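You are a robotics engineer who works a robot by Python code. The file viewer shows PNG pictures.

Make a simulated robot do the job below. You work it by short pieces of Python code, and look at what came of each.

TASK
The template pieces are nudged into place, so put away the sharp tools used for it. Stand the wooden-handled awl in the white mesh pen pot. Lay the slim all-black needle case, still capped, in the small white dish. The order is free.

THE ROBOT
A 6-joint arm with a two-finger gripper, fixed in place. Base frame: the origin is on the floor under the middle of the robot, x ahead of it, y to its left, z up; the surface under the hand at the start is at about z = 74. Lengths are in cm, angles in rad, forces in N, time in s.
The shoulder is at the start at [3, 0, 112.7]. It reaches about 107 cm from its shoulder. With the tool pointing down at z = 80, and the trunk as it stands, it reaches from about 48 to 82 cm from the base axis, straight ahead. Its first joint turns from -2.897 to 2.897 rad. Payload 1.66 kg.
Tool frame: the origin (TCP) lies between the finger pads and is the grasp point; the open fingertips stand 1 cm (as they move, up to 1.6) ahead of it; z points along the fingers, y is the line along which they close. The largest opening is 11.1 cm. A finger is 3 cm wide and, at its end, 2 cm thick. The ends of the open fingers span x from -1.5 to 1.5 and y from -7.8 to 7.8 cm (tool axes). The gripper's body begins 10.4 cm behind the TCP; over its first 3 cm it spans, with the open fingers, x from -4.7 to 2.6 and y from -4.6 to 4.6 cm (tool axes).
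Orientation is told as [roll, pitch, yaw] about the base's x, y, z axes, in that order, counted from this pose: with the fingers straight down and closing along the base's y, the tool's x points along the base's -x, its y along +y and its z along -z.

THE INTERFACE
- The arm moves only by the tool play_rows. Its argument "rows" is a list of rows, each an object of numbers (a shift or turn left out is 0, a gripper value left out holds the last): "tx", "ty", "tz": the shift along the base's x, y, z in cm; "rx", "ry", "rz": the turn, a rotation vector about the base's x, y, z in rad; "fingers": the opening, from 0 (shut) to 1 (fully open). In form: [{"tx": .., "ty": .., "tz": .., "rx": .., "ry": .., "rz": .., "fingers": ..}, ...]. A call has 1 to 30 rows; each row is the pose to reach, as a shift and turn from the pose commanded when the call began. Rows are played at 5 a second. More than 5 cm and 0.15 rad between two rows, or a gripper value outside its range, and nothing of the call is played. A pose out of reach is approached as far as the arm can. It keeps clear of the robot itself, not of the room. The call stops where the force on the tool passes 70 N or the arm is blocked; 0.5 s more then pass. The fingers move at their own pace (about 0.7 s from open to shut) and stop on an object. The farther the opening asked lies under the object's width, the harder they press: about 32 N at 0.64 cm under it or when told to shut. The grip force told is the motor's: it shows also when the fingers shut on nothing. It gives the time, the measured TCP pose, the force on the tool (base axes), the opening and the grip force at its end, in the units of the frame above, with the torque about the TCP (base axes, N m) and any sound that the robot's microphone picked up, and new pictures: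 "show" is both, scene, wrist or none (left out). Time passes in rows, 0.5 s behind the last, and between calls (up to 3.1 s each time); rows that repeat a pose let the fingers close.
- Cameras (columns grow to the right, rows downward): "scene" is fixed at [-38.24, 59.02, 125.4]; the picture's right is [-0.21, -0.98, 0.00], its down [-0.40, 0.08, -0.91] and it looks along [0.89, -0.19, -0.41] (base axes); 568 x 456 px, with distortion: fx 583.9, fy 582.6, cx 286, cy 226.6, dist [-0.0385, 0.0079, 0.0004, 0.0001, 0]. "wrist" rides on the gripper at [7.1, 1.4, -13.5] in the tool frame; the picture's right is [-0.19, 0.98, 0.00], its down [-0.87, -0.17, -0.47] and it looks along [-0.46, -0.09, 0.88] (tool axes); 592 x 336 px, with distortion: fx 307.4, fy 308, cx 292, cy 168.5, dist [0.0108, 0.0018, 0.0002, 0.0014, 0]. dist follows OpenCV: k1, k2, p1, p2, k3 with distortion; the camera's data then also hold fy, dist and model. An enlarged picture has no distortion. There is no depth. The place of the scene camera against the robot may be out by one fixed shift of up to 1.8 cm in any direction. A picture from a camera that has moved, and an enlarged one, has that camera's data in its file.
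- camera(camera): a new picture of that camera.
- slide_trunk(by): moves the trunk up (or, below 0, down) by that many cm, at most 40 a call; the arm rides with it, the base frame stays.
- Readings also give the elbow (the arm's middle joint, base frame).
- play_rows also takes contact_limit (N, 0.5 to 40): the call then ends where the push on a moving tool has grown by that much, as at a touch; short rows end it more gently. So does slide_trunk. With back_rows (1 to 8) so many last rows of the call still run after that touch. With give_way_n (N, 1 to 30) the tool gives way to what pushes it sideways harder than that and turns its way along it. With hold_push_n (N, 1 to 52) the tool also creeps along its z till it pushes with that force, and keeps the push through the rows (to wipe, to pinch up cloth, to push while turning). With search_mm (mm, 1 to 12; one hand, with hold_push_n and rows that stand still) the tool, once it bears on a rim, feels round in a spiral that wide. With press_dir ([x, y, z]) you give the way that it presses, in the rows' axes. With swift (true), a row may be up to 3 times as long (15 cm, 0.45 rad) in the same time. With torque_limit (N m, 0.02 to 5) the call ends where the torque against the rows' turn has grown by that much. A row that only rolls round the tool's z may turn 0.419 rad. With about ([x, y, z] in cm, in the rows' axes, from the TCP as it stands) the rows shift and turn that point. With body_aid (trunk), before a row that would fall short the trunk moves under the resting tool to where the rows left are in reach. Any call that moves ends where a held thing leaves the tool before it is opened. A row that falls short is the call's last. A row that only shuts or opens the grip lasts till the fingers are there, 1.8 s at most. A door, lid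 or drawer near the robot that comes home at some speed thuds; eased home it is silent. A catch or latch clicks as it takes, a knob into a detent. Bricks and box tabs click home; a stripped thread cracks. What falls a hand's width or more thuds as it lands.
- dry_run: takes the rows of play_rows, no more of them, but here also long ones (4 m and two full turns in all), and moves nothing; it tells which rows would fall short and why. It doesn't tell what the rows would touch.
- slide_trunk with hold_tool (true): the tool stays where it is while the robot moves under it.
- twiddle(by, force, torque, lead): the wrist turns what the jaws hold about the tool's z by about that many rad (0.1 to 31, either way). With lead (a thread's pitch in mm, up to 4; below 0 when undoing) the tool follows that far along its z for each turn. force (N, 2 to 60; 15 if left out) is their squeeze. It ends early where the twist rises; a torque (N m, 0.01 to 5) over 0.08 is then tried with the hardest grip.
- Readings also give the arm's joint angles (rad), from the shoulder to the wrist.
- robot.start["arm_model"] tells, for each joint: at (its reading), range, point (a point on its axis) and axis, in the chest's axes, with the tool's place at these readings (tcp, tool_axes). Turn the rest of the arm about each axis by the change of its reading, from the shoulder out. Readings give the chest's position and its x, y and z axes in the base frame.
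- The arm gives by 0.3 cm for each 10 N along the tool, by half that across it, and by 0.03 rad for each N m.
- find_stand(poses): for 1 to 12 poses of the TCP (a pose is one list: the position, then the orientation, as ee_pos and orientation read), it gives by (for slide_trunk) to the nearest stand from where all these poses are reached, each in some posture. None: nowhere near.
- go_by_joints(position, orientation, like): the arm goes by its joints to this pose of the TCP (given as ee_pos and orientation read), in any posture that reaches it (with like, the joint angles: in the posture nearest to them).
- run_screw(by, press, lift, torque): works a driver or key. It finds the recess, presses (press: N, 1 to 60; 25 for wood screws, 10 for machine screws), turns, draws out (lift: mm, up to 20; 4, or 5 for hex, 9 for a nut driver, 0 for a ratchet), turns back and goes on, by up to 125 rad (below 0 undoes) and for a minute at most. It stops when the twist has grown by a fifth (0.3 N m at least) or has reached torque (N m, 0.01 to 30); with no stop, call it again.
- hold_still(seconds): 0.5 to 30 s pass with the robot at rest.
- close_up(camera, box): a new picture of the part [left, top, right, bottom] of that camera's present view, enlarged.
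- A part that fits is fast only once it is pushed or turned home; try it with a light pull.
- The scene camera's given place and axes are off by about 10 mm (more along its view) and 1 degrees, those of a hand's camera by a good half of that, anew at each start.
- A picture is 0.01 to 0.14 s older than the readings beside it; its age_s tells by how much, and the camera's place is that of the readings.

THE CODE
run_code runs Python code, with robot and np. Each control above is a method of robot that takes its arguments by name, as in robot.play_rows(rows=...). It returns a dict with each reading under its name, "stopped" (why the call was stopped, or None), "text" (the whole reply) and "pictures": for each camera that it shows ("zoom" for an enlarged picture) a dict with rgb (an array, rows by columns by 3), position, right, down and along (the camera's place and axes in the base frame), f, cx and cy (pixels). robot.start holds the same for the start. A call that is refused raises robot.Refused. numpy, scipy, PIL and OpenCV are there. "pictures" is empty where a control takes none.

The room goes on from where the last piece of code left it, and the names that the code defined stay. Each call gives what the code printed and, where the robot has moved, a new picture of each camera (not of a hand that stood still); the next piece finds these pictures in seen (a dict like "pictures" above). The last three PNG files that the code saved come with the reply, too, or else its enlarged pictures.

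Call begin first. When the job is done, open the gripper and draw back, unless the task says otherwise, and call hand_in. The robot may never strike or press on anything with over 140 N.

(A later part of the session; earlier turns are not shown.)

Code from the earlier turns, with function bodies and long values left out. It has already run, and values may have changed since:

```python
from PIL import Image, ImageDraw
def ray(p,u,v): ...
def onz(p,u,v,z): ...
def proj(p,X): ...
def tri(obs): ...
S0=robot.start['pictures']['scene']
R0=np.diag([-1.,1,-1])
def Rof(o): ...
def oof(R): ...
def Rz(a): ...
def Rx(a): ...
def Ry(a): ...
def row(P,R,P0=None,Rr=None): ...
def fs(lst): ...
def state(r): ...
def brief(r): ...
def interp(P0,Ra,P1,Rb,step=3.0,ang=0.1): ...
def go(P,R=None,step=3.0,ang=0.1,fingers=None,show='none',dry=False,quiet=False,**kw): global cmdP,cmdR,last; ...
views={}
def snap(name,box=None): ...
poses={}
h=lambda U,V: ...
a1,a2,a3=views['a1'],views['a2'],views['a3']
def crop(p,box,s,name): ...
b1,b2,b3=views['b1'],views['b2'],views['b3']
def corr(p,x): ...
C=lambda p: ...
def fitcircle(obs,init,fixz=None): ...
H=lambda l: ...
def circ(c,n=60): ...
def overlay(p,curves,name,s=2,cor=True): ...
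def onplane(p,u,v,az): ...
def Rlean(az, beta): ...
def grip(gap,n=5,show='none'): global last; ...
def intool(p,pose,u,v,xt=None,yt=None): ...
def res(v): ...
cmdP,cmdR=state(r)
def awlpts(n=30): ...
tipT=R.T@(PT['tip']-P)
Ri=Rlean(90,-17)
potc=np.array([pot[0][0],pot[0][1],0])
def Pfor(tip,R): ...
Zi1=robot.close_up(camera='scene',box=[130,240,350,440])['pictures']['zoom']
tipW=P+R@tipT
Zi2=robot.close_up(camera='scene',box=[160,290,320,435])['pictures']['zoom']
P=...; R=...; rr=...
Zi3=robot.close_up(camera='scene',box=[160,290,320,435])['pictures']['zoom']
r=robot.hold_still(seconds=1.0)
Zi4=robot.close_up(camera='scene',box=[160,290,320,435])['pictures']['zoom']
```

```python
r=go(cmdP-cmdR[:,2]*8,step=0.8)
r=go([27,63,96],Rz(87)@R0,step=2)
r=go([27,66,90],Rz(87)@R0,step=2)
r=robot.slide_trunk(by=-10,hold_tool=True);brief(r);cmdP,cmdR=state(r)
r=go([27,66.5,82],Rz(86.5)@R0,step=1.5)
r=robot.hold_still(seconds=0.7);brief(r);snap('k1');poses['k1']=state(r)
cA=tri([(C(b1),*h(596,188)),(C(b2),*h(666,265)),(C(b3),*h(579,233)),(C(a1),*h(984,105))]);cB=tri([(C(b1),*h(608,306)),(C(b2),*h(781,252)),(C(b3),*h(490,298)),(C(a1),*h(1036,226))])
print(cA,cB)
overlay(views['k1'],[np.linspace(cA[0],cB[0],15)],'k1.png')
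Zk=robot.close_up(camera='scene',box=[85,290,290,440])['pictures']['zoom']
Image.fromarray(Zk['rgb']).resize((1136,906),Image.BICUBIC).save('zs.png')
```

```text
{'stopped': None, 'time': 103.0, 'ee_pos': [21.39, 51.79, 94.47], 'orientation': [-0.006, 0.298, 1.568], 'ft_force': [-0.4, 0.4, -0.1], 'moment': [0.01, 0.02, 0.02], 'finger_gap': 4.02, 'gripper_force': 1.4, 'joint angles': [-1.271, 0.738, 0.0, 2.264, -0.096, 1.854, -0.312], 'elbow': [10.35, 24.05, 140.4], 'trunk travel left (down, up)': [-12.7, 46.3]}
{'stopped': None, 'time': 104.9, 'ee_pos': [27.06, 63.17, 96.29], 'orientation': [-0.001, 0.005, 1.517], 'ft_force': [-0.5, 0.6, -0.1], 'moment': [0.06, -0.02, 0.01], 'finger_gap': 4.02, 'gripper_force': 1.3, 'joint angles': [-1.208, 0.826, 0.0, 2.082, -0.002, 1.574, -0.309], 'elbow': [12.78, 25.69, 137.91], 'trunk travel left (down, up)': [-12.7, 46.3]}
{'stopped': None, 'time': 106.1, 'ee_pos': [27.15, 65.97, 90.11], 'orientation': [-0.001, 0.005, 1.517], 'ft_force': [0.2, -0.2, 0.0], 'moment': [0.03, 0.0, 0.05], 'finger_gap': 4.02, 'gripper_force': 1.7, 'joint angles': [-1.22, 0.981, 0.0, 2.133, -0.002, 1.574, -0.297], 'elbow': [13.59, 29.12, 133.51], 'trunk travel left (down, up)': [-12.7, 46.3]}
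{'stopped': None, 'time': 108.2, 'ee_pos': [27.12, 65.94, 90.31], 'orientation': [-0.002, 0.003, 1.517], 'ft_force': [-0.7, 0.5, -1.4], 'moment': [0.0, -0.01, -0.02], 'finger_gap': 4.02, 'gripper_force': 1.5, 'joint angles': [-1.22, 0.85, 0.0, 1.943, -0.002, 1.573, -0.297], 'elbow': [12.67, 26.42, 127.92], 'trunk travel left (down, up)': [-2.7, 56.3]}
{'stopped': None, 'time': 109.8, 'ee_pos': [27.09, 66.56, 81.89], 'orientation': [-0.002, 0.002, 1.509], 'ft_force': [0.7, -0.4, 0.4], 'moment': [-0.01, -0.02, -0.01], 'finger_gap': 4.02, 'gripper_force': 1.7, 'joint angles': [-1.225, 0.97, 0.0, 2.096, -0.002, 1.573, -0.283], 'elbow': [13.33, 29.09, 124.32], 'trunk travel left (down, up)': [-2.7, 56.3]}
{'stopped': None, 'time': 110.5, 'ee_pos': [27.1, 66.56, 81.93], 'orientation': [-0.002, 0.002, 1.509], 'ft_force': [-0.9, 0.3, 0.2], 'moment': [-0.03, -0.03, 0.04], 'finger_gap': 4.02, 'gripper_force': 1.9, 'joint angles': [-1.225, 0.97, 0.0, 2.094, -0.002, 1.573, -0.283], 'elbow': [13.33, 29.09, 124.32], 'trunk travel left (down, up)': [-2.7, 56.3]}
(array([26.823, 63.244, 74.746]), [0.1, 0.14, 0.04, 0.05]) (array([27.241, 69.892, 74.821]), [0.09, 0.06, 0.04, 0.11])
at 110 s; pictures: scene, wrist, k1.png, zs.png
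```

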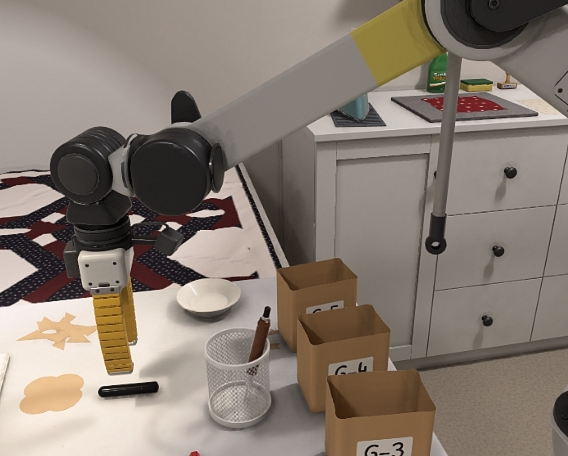

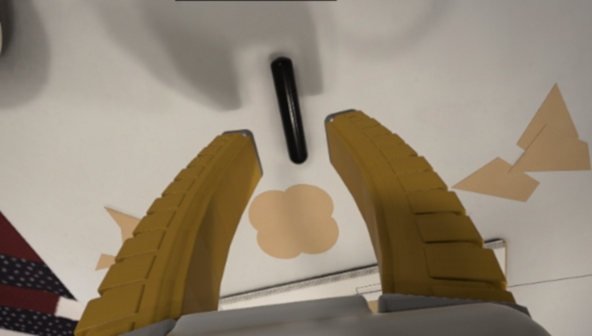

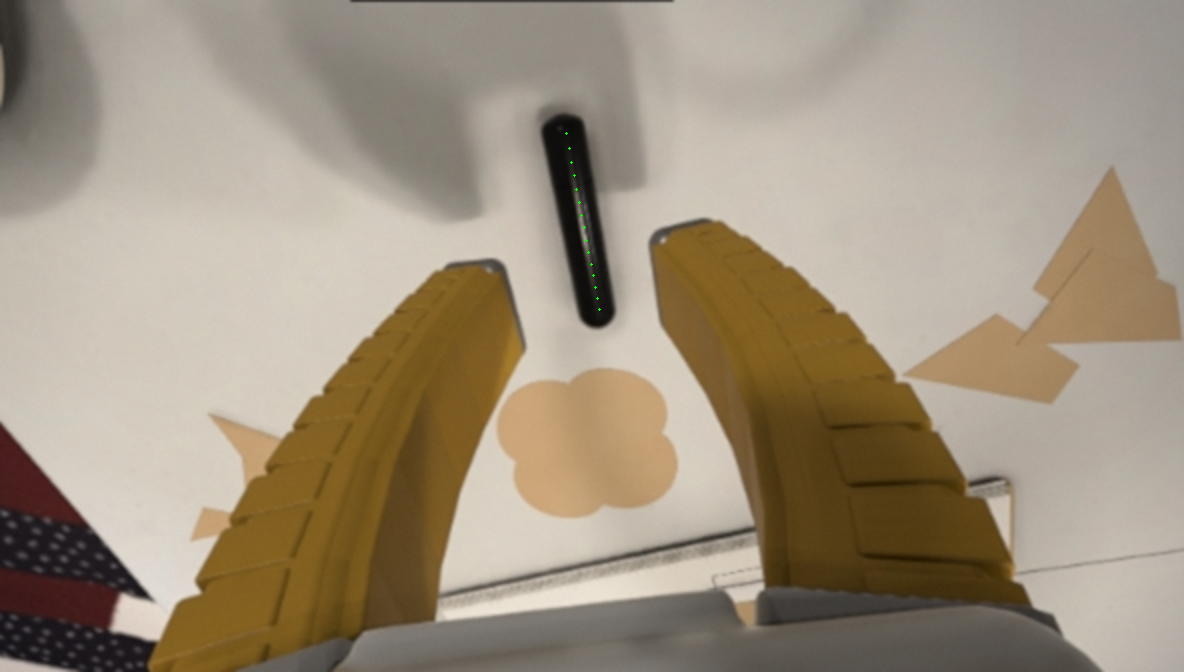

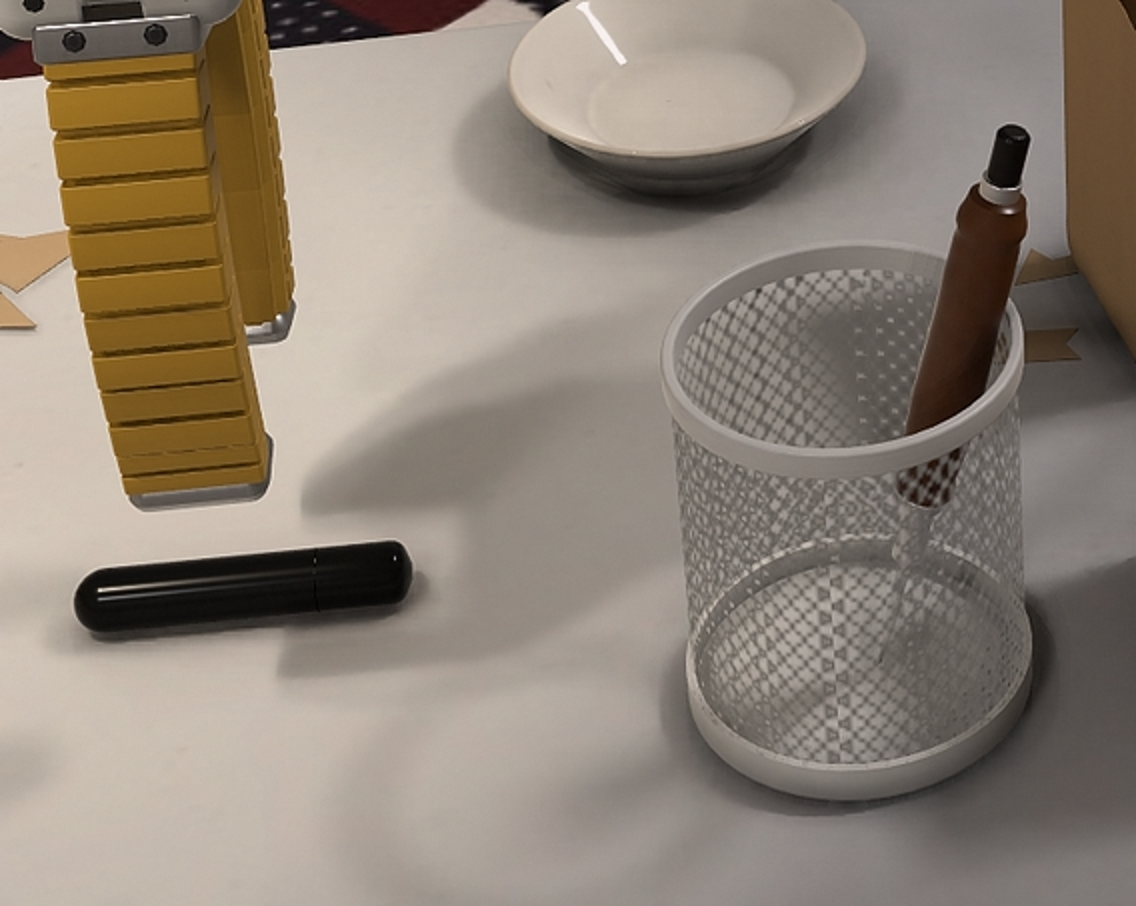

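```python
Rk=Rz(86.4)@R0
r=go([27.15,66.85,77.0],Rk,step=1,contact_limit=4)
r=go([27.15,66.85,75.72],Rk,step=0.25,contact_limit=4)
r=robot.hold_still(seconds=0.7);brief(r)
r=robot.play_rows(rows=[dict(fingers=g/11.1) for g in (3.5,3.1,2.7,2.3,2.3,2.3)]);brief(r)
snap('k2');poses['k2']=state(r)
```

```text
{'stopped': None, 'time': 112.9, 'ee_pos': [27.22, 66.96, 76.93], 'orientation': [-0.002, 0.002, 1.509], 'ft_force': [-0.4, 1.1, 0.4], 'moment': [0.01, -0.03, -0.01], 'finger_gap': 4.02, 'gripper_force': 1.1, 'joint angles': [-1.225, 1.061, 0.0, 2.169, -0.002, 1.573, -0.284], 'elbow': [14.36, 30.87, 121.44], 'trunk travel left (down, up)': [-2.7, 56.3]}
{'stopped': None, 'time': 114.4, 'ee_pos': [27.25, 66.92, 75.57], 'orientation': [-0.002, 0.002, 1.509], 'ft_force': [-0.1, 0.2, 0.4], 'moment': [0.0, -0.02, 0.0], 'finger_gap': 4.02, 'gripper_force': 1.8, 'joint angles': [-1.225, 1.08, 0.0, 2.189, -0.002, 1.573, -0.284], 'elbow': [14.03, 30.98, 120.64], 'trunk travel left (down, up)': [-2.7, 56.3]}
{'stopped': None, 'time': 115.1, 'ee_pos': [27.25, 66.92, 75.59], 'orientation': [-0.002, 0.002, 1.509], 'ft_force': [0.2, 0.0, 0.3], 'moment': [0.03, 0.01, 0.01], 'finger_gap': 4.02, 'gripper_force': 2.3, 'joint angles': [-1.225, 1.08, 0.0, 2.189, -0.002, 1.573, -0.284], 'elbow': [14.03, 30.98, 120.64], 'trunk travel left (down, up)': [-2.7, 56.3]}
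{'stopped': None, 'time': 117.7, 'ee_pos': [27.25, 66.91, 75.53], 'orientation': [-0.002, 0.002, 1.509], 'ft_force': [0.0, 1.1, -0.8], 'moment': [0.01, 0.02, 0.01], 'finger_gap': 2.41, 'gripper_force': 2.4, 'joint angles': [-1.225, 1.082, 0.0, 2.19, -0.002, 1.571, -0.284], 'elbow': [14.03, 30.98, 120.64], 'trunk travel left (down, up)': [-2.7, 56.3]}
at 118 s; pictures: scene, wrist, k2.png
```

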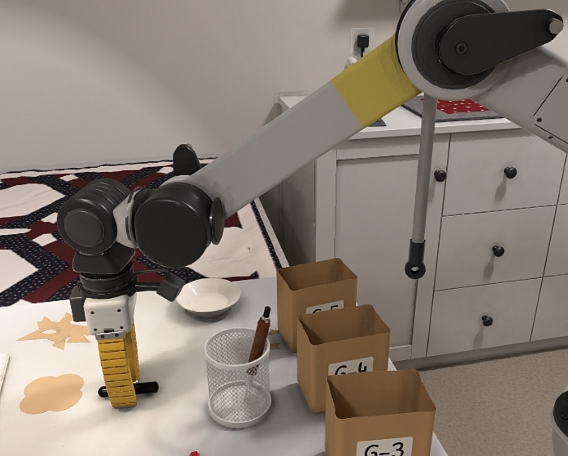

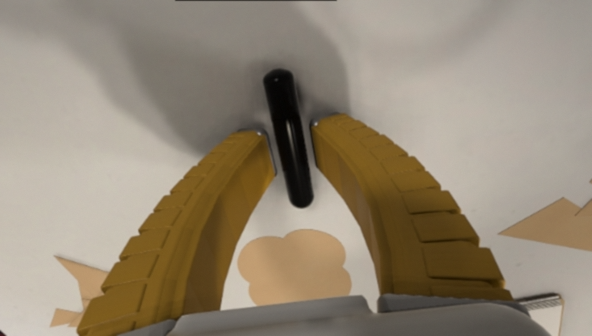

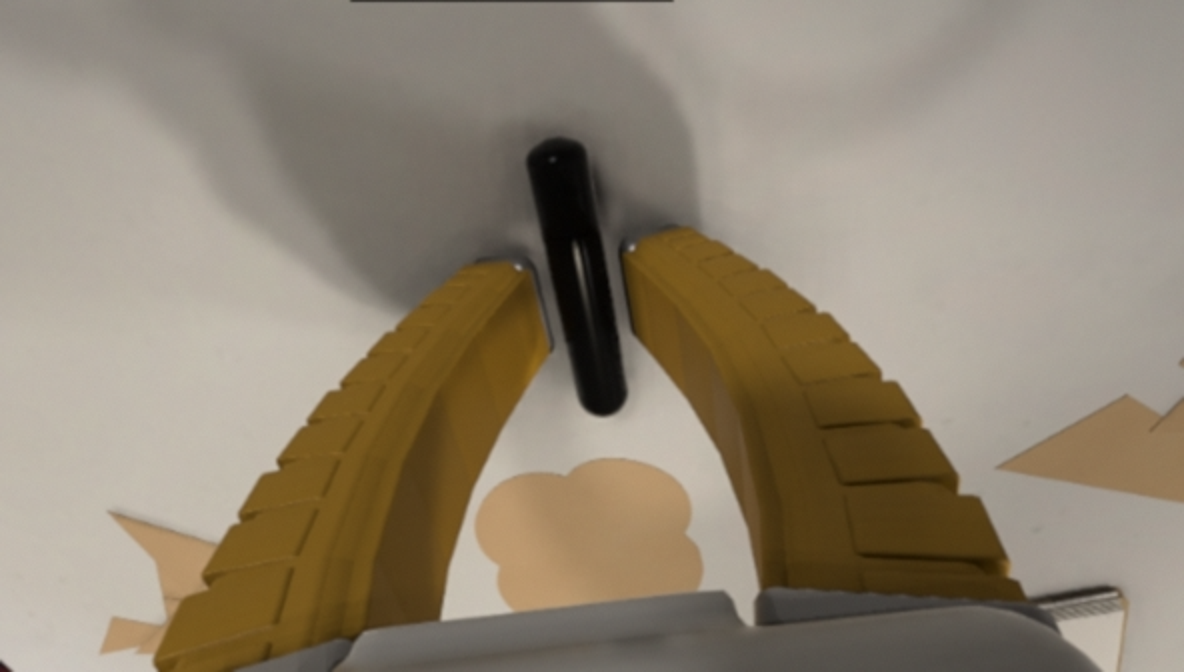

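```python
r=robot.play_rows(rows=[dict(fingers=g/11.1) for g in (1.9,1.5,1.1,0.75,0.75,0.75,0.75)]);brief(r)
poses['k3']=state(r);snap('k3')
r=go(cmdP+[0,0,3],step=0.5)
r=robot.hold_still(seconds=1);brief(r);snap('k4');poses['k4']=state(r)
Zk=robot.close_up(camera='scene',box=[75,340,175,420])['pictures']['zoom']
Image.fromarray(Zk['rgb']).save('zs.png')
```

```text
{'stopped': None, 'time': 120.1, 'ee_pos': [27.23, 66.87, 75.67], 'orientation': [-0.002, 0.002, 1.509], 'ft_force': [0.3, 0.2, 3.0], 'moment': [0.01, 0.01, -0.01], 'finger_gap': 0.98, 'gripper_force': 21.1, 'joint angles': [-1.225, 1.08, 0.0, 2.187, -0.002, 1.571, -0.284], 'elbow': [14.36, 31.11, 120.57], 'trunk travel left (down, up)': [-2.7, 56.3]}
{'stopped': None, 'time': 121.8, 'ee_pos': [27.33, 66.82, 78.56], 'orientation': [-0.002, 0.002, 1.509], 'ft_force': [0.4, 0.6, -0.5], 'moment': [-0.04, -0.03, 0.02], 'finger_gap': 0.94, 'gripper_force': 19.9, 'joint angles': [-1.223, 1.031, 0.0, 2.142, -0.002, 1.571, -0.284], 'elbow': [13.93, 30.05, 122.29], 'trunk travel left (down, up)': [-2.7, 56.3]}
{'stopped': None, 'time': 122.8, 'ee_pos': [27.31, 66.81, 78.56], 'orientation': [-0.002, 0.002, 1.509], 'ft_force': [1.0, 0.7, -0.6], 'moment': [0.01, 0.01, 0.0], 'finger_gap': 0.94, 'gripper_force': 20.1, 'joint angles': [-1.223, 1.031, 0.0, 2.142, -0.002, 1.571, -0.284], 'elbow': [13.93, 30.05, 122.29], 'trunk travel left (down, up)': [-2.7, 56.3]}
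at 123 s; pictures: scene, wrist, k3.png, k4.png, zs.png
```

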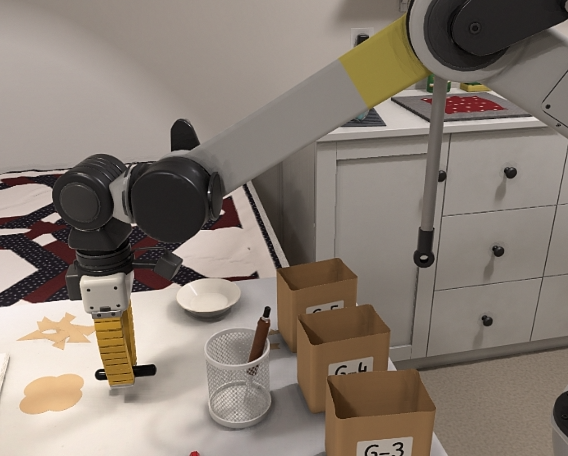

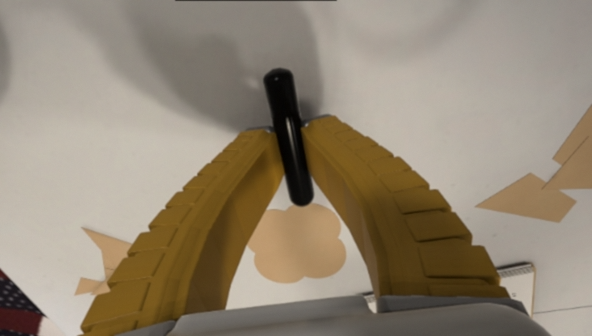

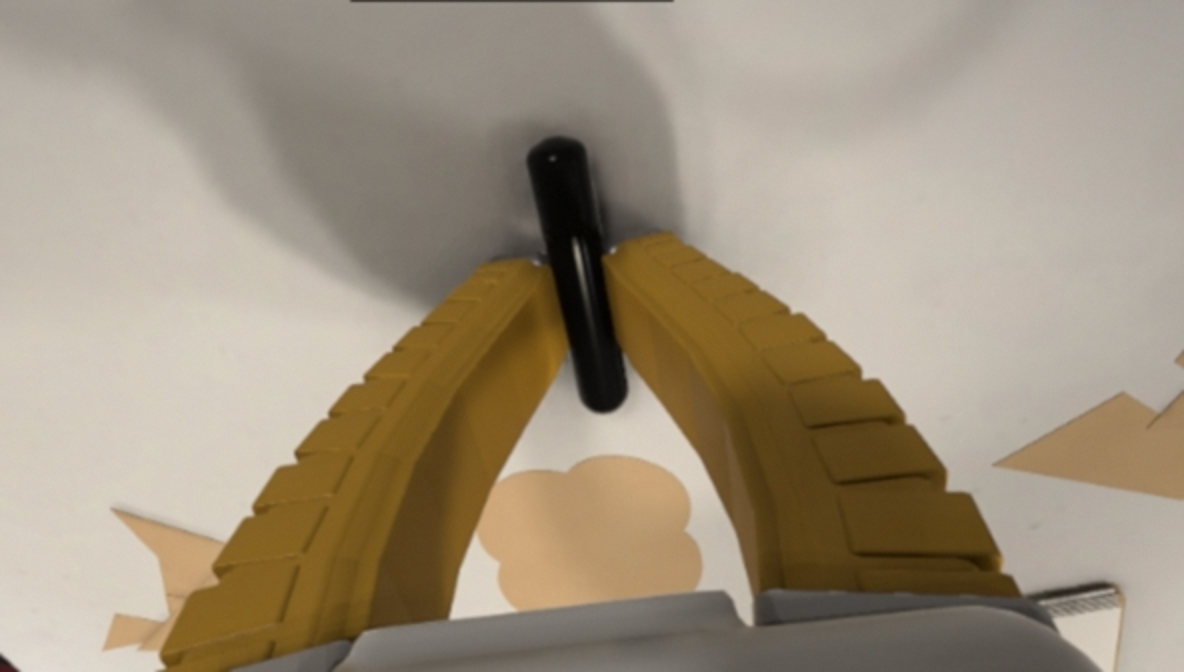

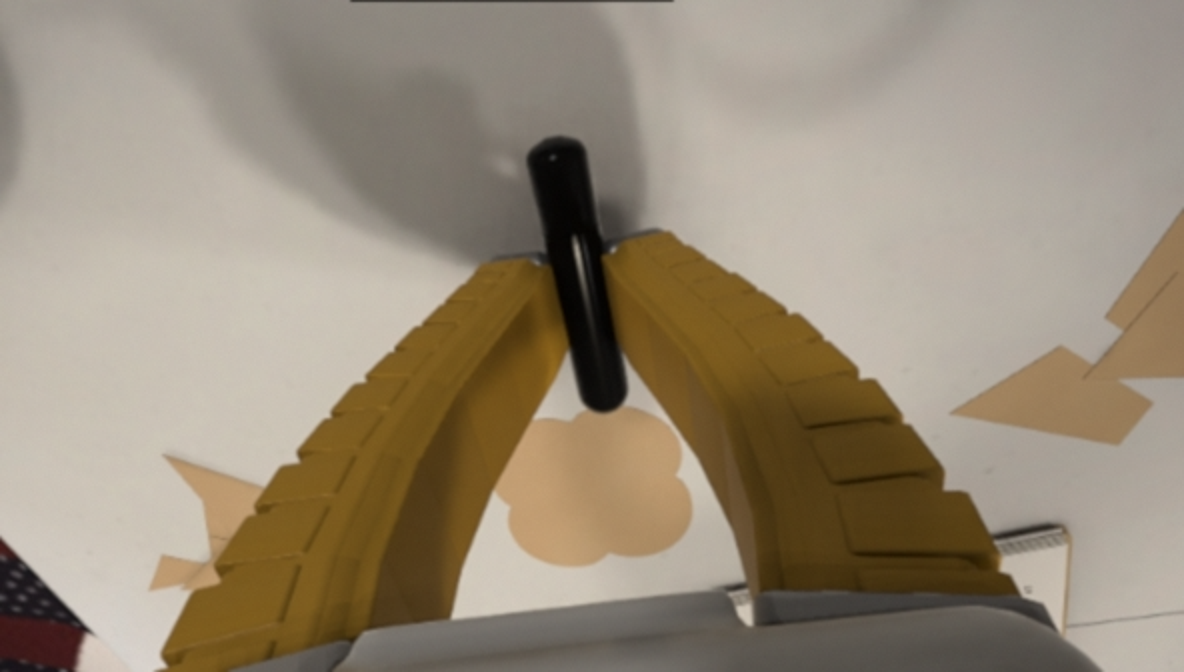

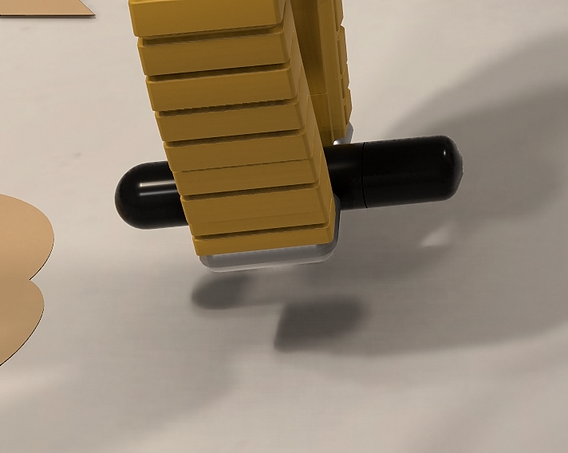

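```python
dish=fitcircle([(a1,H([(364,232),(478,125),(607,248),(497,357)])),
 (a2,H([(440,259),(480,451),(562,385)])),
 (a3,H([(502,152),(638,15),(763,145),(636,282)])),
 (b1,H([(249,95)])),(b2,H([(500,545),(570,492),(580,601)]))],[45,54,76,5.5])
dishf=fitcircle([(a1,H([(424,235),(488,173),(558,238)])),(a3,H([(636,78),(701,145),(650,218)])),(a2,H([(397,340),(450,293)])),(b1,H([(215,95),(185,145)]))],[45,54,73.5,3])
print(dish,dishf)
r=go([28,66.8,84],step=1.2)
r=go([40,63,84],step=1.5)
Pd=np.array([dishf[0][0]+0.1,dishf[0][1]+0.33,0])
go(Pd+[0,0,76],dry=True)
r=go(Pd+[0,0,84],step=1.5)
r=go(Pd+[0,0,79],step=0.8,contact_limit=3)
r=robot.hold_still(seconds=0.7);brief(r);snap('d1');poses['d1']=state(r)
overlay(views['d1'],[circ(dish[0]),circ(dishf[0])],'d1.png')
Zk=robot.close_up(camera='scene',box=[160,250,260,330])['pictures']['zoom']
Image.fromarray(Zk['rgb']).save('zs.png')
```

```text
(array([47.037, 54.018, 76.249,  5.492]), np.float64(0.12692698120339418)) (array([47.069, 54.029, 74.723,  3.176]), np.float64(0.15972513885220785))
{'stopped': None, 'time': 124.2, 'ee_pos': [28.0, 66.86, 83.99], 'orientation': [0.0, 0.002, 1.509], 'ft_force': [-0.4, 0.1, 0.0], 'moment': [0.0, -0.02, 0.01], 'finger_gap': 0.94, 'gripper_force': 20.4, 'joint angles': [-1.213, 0.958, 0.0, 2.04, -0.002, 1.573, -0.295], 'elbow': [13.7, 28.58, 124.48], 'trunk travel left (down, up)': [-2.7, 56.3]}
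{'stopped': None, 'time': 126.4, 'ee_pos': [39.85, 63.03, 83.94], 'orientation': [0.0, 0.002, 1.509], 'ft_force': [0.6, -0.6, 0.0], 'moment': [-0.01, 0.0, 0.01], 'finger_gap': 0.94, 'gripper_force': 20.0, 'joint angles': [-1.04, 1.005, 0.0, 1.993, 0.0, 1.573, -0.468], 'elbow': [18.8, 27.56, 123.29], 'trunk travel left (down, up)': [-2.7, 56.3]}
every row is in reach
{'stopped': None, 'time': 128.5, 'ee_pos': [47.22, 54.56, 83.88], 'orientation': [0.0, 0.001, 1.509], 'ft_force': [0.6, 0.2, -0.6], 'moment': [0.02, 0.0, 0.01], 'finger_gap': 0.94, 'gripper_force': 19.6, 'joint angles': [-0.89, 0.923, 0.0, 2.075, 0.0, 1.571, -0.618], 'elbow': [21.67, 23.07, 125.44], 'trunk travel left (down, up)': [-2.7, 56.3]}
{'stopped': None, 'time': 130.9, 'ee_pos': [47.11, 54.52, 78.81], 'orientation': [-0.002, 0.002, 1.509], 'ft_force': [0.1, 0.4, -0.9], 'moment': [-0.02, 0.01, -0.01], 'finger_gap': 0.94, 'gripper_force': 20.3, 'joint angles': [-0.89, 1.002, 0.0, 2.166, -0.002, 1.571, -0.62], 'elbow': [22.92, 24.53, 123.39], 'trunk travel left (down, up)': [-2.7, 56.3]}
{'stopped': None, 'time': 131.7, 'ee_pos': [47.11, 54.53, 78.81], 'orientation': [-0.002, 0.002, 1.509], 'ft_force': [0.5, 0.2, 0.1], 'moment': [0.01, -0.02, -0.01], 'finger_gap': 0.94, 'gripper_force': 20.1, 'joint angles': [-0.89, 1.002, 0.0, 2.166, -0.002, 1.571, -0.62], 'elbow': [22.92, 24.53, 123.39], 'trunk travel left (down, up)': [-2.7, 56.3]}
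at 132 s; pictures: scene, wrist, d1.png, zs.png
```

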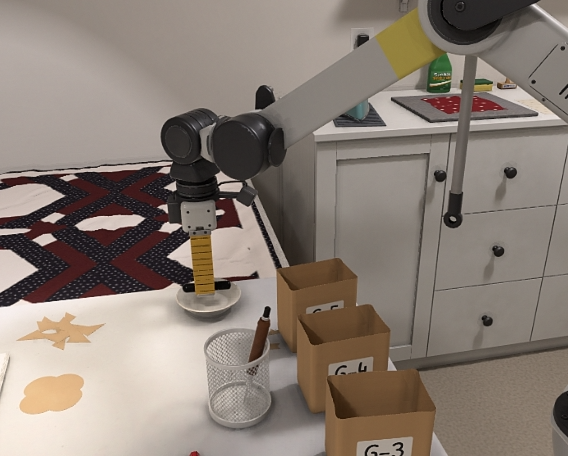

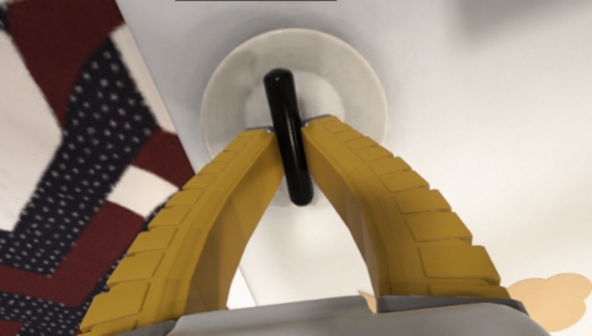

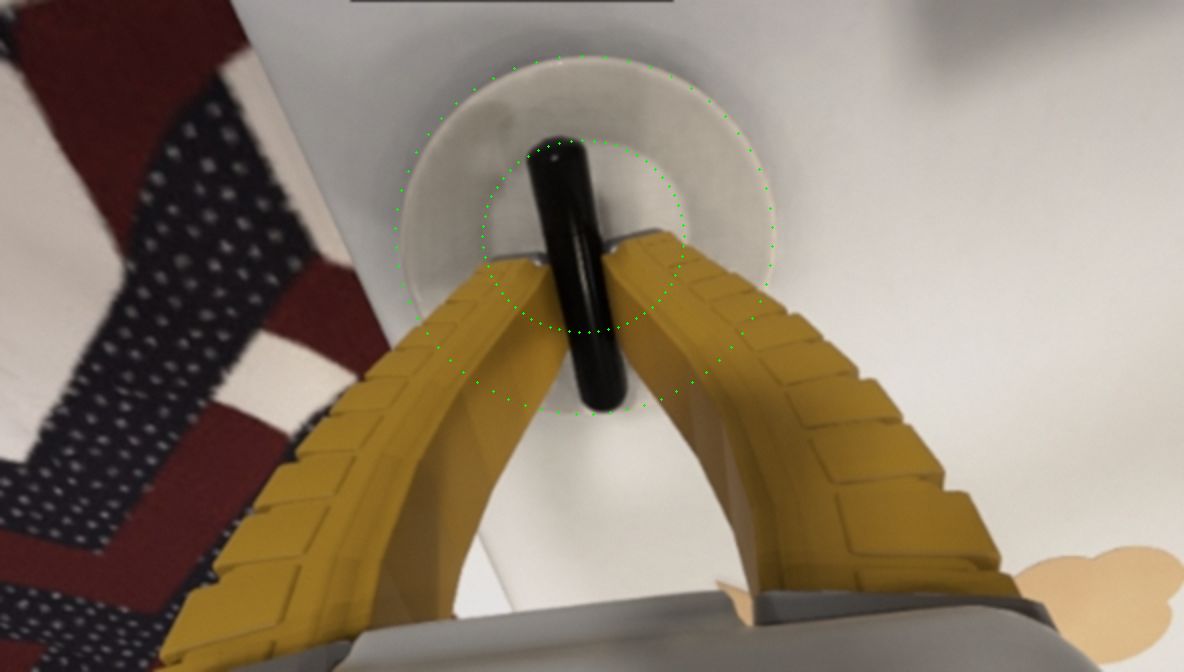

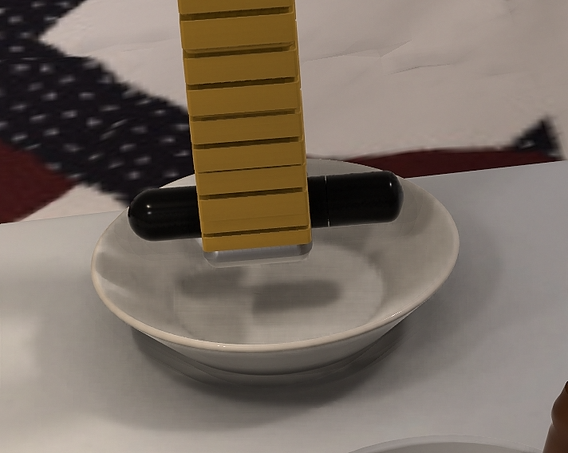

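```python
Pd=Pd+[-0.05,-0.05,0]
r=go(Pd+[0,0,77.4],step=0.3,contact_limit=3)
for z in np.arange(77.2,75.7,-0.12):
    r=go(Pd+[0,0,z],step=0.2,quiet=True)
    rr=robot.hold_still(seconds=1.0);print(round(z,2),rr['ee_pos'],rr['ft_force'],rr['moment'],rr['finger_gap'])
    if rr['ft_force'][2]>1.1: break
snap('d2');poses['d2']=state(rr)
Zk=robot.close_up(camera='scene',box=[160,250,260,330])['pictures']['zoom']
Image.fromarray(Zk['rgb']).save('zs.png')
```

```text
{'stopped': None, 'time': 133.2, 'ee_pos': [47.15, 54.23, 77.25], 'orientation': [-0.002, 0.002, 1.509], 'ft_force': [-0.1, 0.0, -0.1], 'moment': [0.0, 0.01, -0.03], 'finger_gap': 0.94, 'gripper_force': 20.1, 'joint angles': [-0.888, 1.025, 0.0, 2.196, -0.002, 1.571, -0.62], 'elbow': [23.08, 24.72, 122.28], 'trunk travel left (down, up)': [-2.7, 56.3]}
77.2 [47.14, 54.34, 77.18] [0.0, -0.2, 0.4] [-0.04, 0.01, -0.04] 0.94
77.08 [47.09, 54.4, 77.07] [-0.5, -1.7, 3.5] [0.02, -0.02, 0.02] 0.95
at 136 s; pictures: scene, wrist, d2.png, zs.png
```

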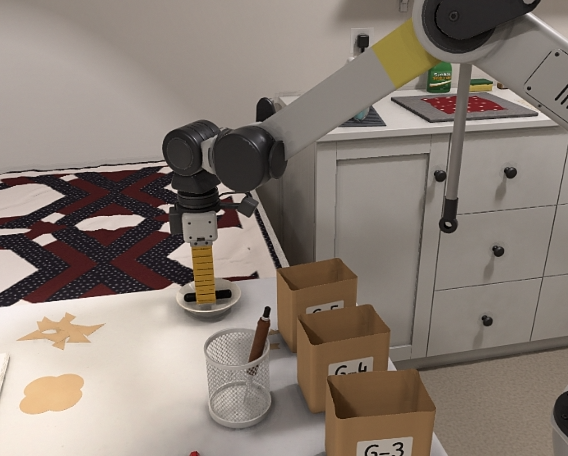

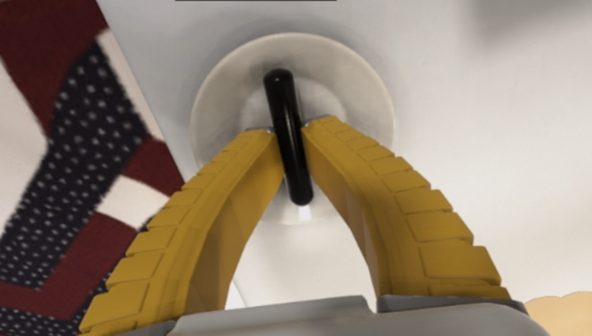

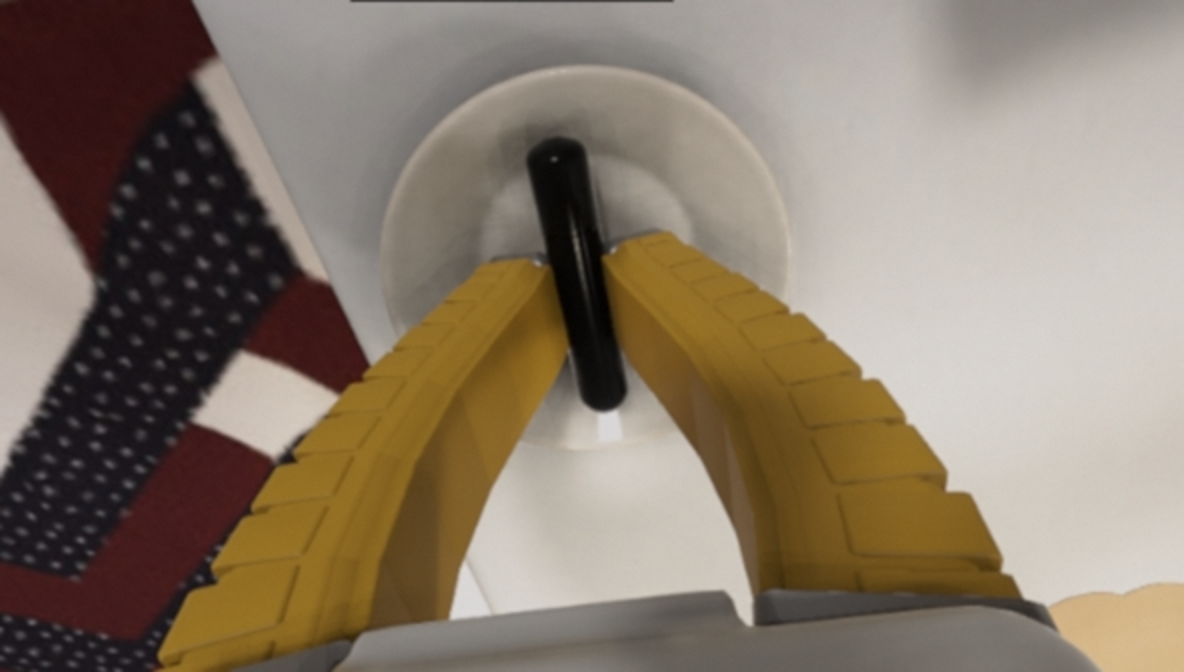

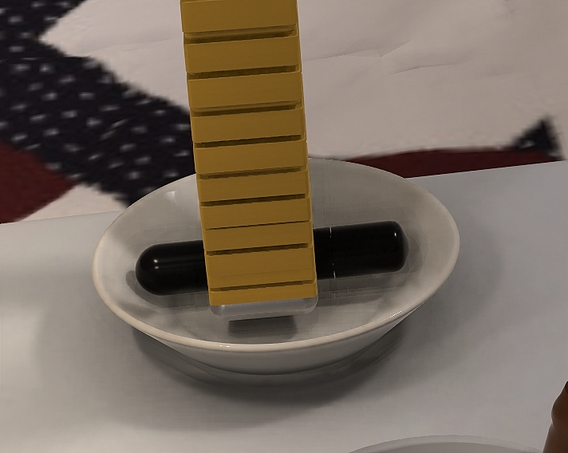

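```python
r=robot.play_rows(rows=[dict(fingers=g/11.1) for g in (1.1,1.45,1.8,2.15,2.5,2.7,2.7,2.7)]);brief(r)
r=robot.hold_still(seconds=1.0);brief(r);snap('d3')
r=go(cmdP+[0,0,3],step=0.4)
r=go(cmdP+[0,0,7],step=1.2)
r=robot.hold_still(seconds=1.0);brief(r);snap('d4');poses['d4']=state(r)
Zk=robot.close_up(camera='scene',box=[160,260,260,340])['pictures']['zoom']
Image.fromarray(Zk['rgb']).save('zs.png')
```

```text
{'stopped': None, 'time': 138.8, 'ee_pos': [47.12, 54.44, 77.04], 'orientation': [-0.002, 0.001, 1.509], 'ft_force': [-0.4, 0.0, -0.4], 'moment': [0.02, 0.0, 0.0], 'finger_gap': 2.77, 'gripper_force': 2.4, 'joint angles': [-0.89, 1.031, 0.0, 2.199, -0.002, 1.571, -0.62], 'elbow': [23.2, 25.0, 122.33], 'trunk travel left (down, up)': [-2.7, 56.3]}
{'stopped': None, 'time': 139.8, 'ee_pos': [47.11, 54.44, 77.04], 'orientation': [-0.002, 0.001, 1.509], 'ft_force': [-0.1, -0.6, -1.0], 'moment': [-0.01, -0.03, -0.01], 'finger_gap': 2.8, 'gripper_force': 1.9, 'joint angles': [-0.89, 1.031, 0.0, 2.201, -0.002, 1.571, -0.62], 'elbow': [23.2, 25.0, 122.33], 'trunk travel left (down, up)': [-2.7, 56.3]}
{'stopped': None, 'time': 141.8, 'ee_pos': [47.13, 54.3, 79.92], 'orientation': [-0.002, 0.001, 1.509], 'ft_force': [0.0, 0.1, -0.4], 'moment': [-0.01, -0.01, 0.0], 'finger_gap': 2.8, 'gripper_force': 2.3, 'joint angles': [-0.89, 0.981, 0.0, 2.149, -0.002, 1.571, -0.62], 'elbow': [22.6, 24.13, 124.01], 'trunk travel left (down, up)': [-2.7, 56.3]}
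{'stopped': None, 'time': 143.4, 'ee_pos': [47.16, 54.39, 86.88], 'orientation': [-0.002, 0.002, 1.509], 'ft_force': [-0.6, 1.0, -0.6], 'moment': [-0.01, -0.01, -0.03], 'finger_gap': 2.8, 'gripper_force': 2.1, 'joint angles': [-0.89, 0.885, 0.0, 2.014, -0.002, 1.571, -0.618], 'elbow': [21.44, 22.43, 126.71], 'trunk travel left (down, up)': [-2.7, 56.3]}
{'stopped': None, 'time': 144.4, 'ee_pos': [47.16, 54.38, 86.84], 'orientation': [-0.002, 0.001, 1.509], 'ft_force': [0.0, -0.1, -0.6], 'moment': [0.01, 0.01, 0.01], 'finger_gap': 2.8, 'gripper_force': 2.4, 'joint angles': [-0.89, 0.885, 0.0, 2.016, -0.002, 1.571, -0.618], 'elbow': [21.44, 22.43, 126.71], 'trunk travel left (down, up)': [-2.7, 56.3]}
at 144 s; pictures: scene, wrist, d3.png, d4.png, zs.png
```

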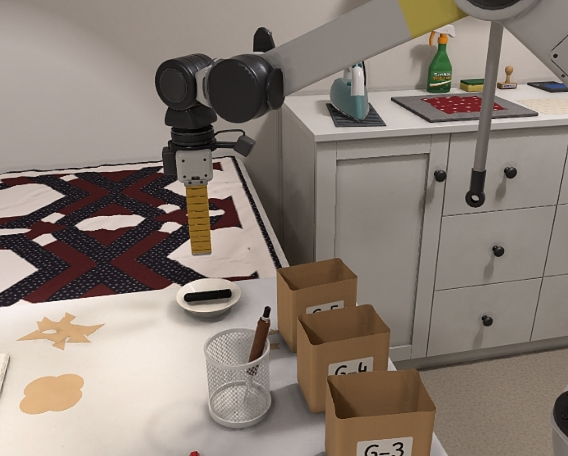

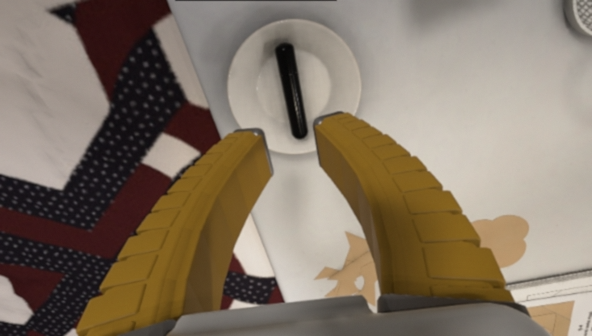

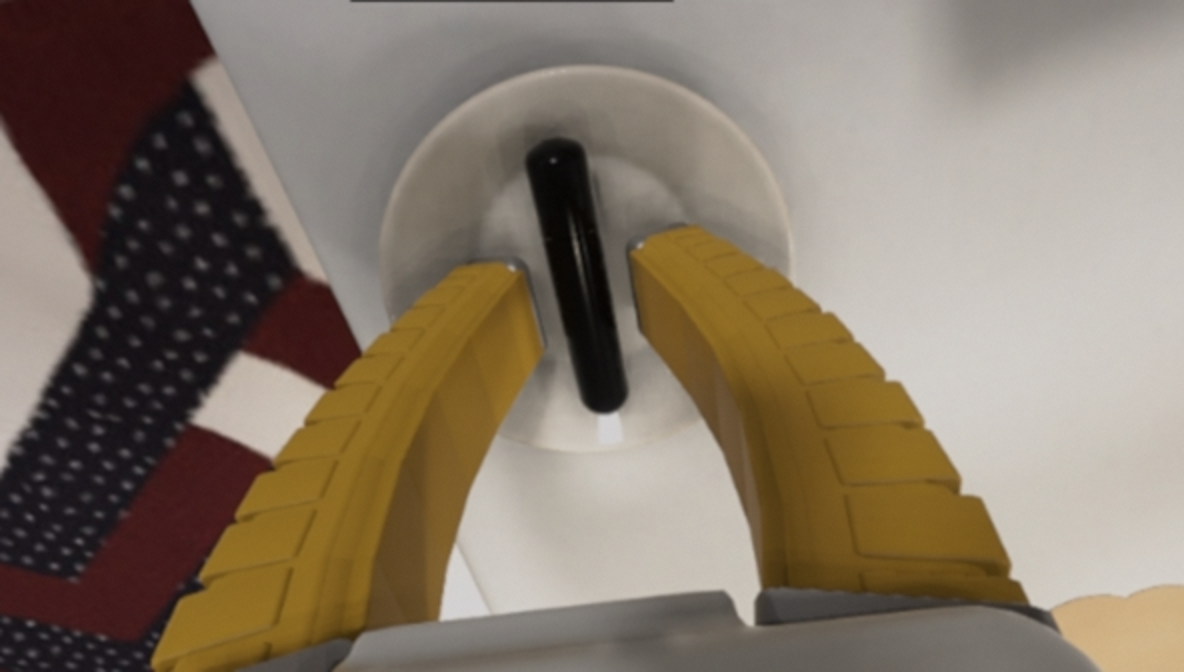

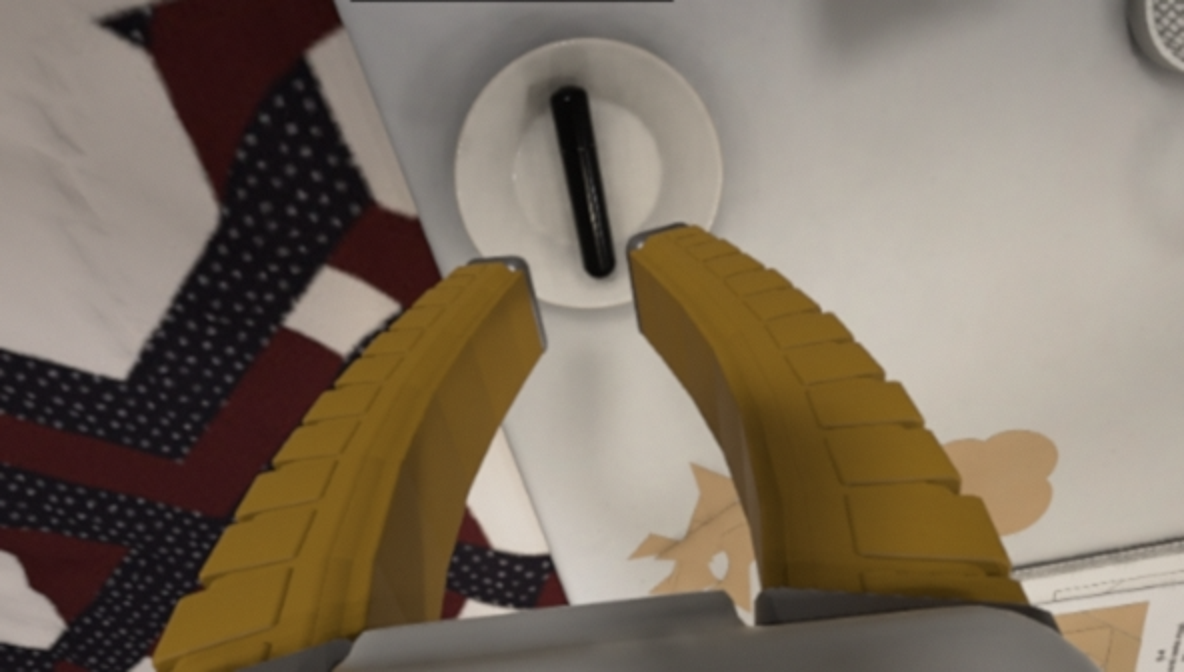

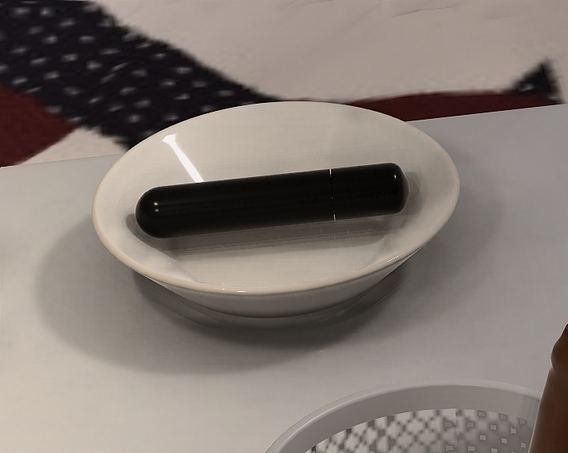

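```python
r=go([45,52,95],step=2,fingers=1.0)
r=robot.slide_trunk(by=10);brief(r);cmdP,cmdR=state(r)
go([32,44,110],Rz(60)@R0,dry=True)
r=go([32,44,110],Rz(60)@R0,step=2)
r=robot.hold_still(seconds=8);brief(r)
S1=robot.camera(camera='scene')['pictures']['scene']
Image.fromarray(np.hstack([S0['rgb'][240:,:450],S1['rgb'][240:,:450]])).resize((1800,432),Image.BICUBIC).save('cmp.png')
Zk=robot.close_up(camera='scene',box=[150,270,320,435])['pictures']['zoom']
Image.fromarray(Zk['rgb']).resize((1136,906),Image.BICUBIC).save('zs.png')
```

```text
{'stopped': None, 'time': 145.9, 'ee_pos': [45.04, 52.15, 94.9], 'orientation': [-0.005, -0.002, 1.51], 'ft_force': [-0.2, 0.8, -0.1], 'moment': [-0.01, 0.03, 0.01], 'finger_gap': 11.08, 'gripper_force': 0.1, 'joint angles': [-0.894, 0.705, 0.0, 1.913, -0.002, 1.567, -0.616], 'elbow': [18.12, 18.91, 131.44], 'trunk travel left (down, up)': [-2.7, 56.3]}
{'stopped': None, 'time': 147.7, 'ee_pos': [45.05, 52.11, 104.83], 'orientation': [-0.005, -0.002, 1.51], 'ft_force': [0.1, -0.3, -0.2], 'moment': [0.0, 0.01, 0.02], 'finger_gap': 11.08, 'gripper_force': 0.0, 'joint angles': [-0.894, 0.709, 0.0, 1.913, -0.002, 1.569, -0.616], 'elbow': [18.29, 19.08, 141.37], 'trunk travel left (down, up)': [-12.7, 46.3]}
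every row is in reach
{'stopped': None, 'time': 149.9, 'ee_pos': [32.07, 44.06, 110.1], 'orientation': [0.004, -0.003, 1.047], 'ft_force': [0.0, -0.2, 0.8], 'moment': [0.0, 0.0, -0.01], 'finger_gap': 11.08, 'gripper_force': 0.0, 'joint angles': [-0.988, 0.298, 0.0, 1.979, 0.003, 1.569, -0.059], 'elbow': [9.11, 9.05, 148.77], 'trunk travel left (down, up)': [-12.7, 46.3]}
{'stopped': None, 'time': 157.9, 'ee_pos': [32.09, 44.05, 110.11], 'orientation': [0.005, 0.001, 1.047], 'ft_force': [0.0, 0.0, 0.3], 'moment': [-0.03, 0.03, -0.03], 'finger_gap': 11.08, 'gripper_force': 0.1, 'joint angles': [-0.986, 0.3, 0.0, 1.979, 0.005, 1.573, -0.061], 'elbow': [9.11, 9.05, 148.77], 'trunk travel left (down, up)': [-12.7, 46.3]}
at 158 s; pictures: scene, wrist, cmp.png, zs.png
```

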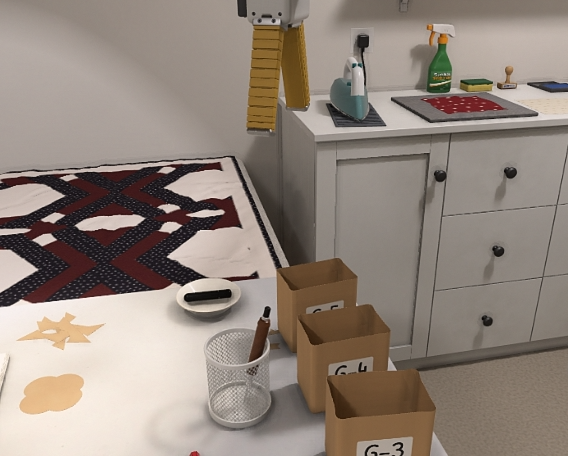

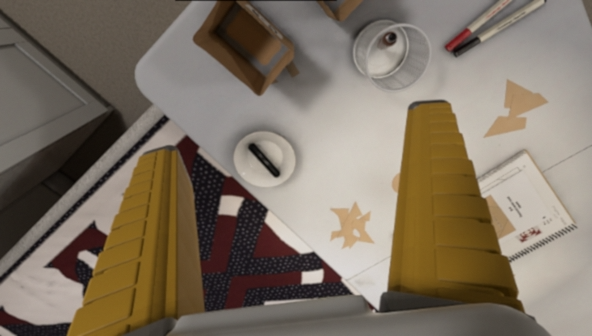

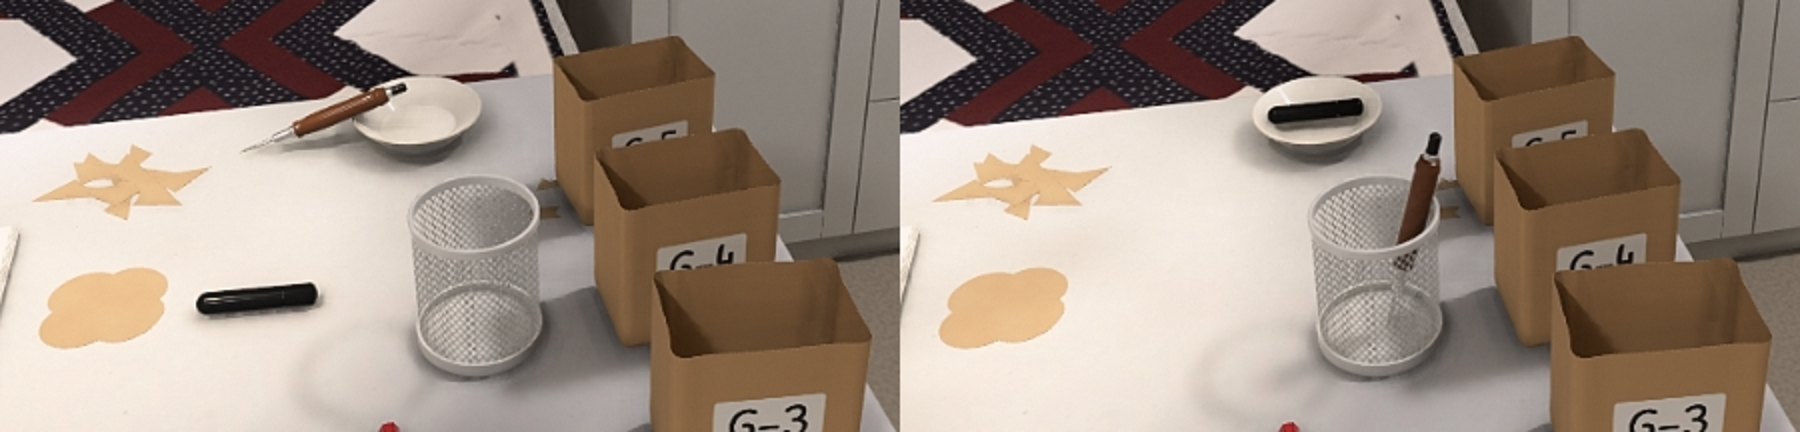

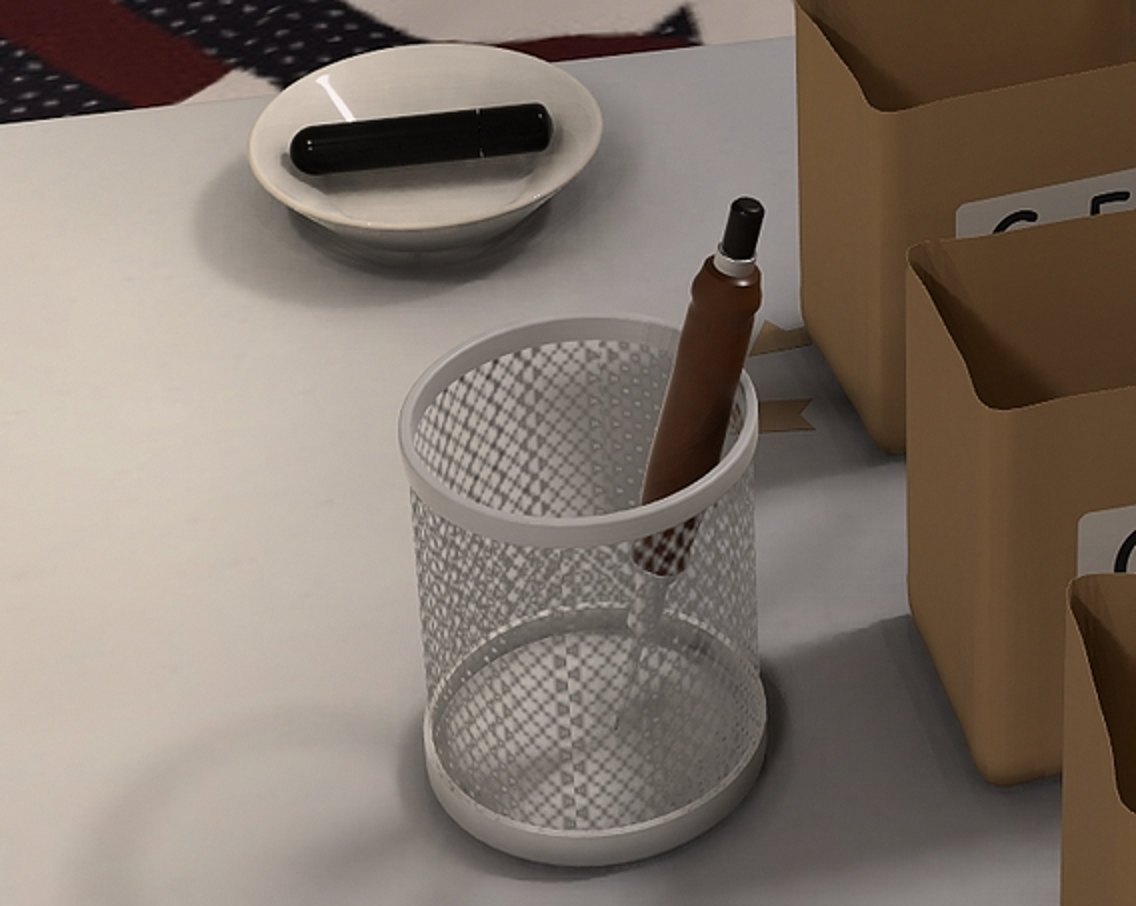

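Request:
hand_in()

```text
Handed in.
```

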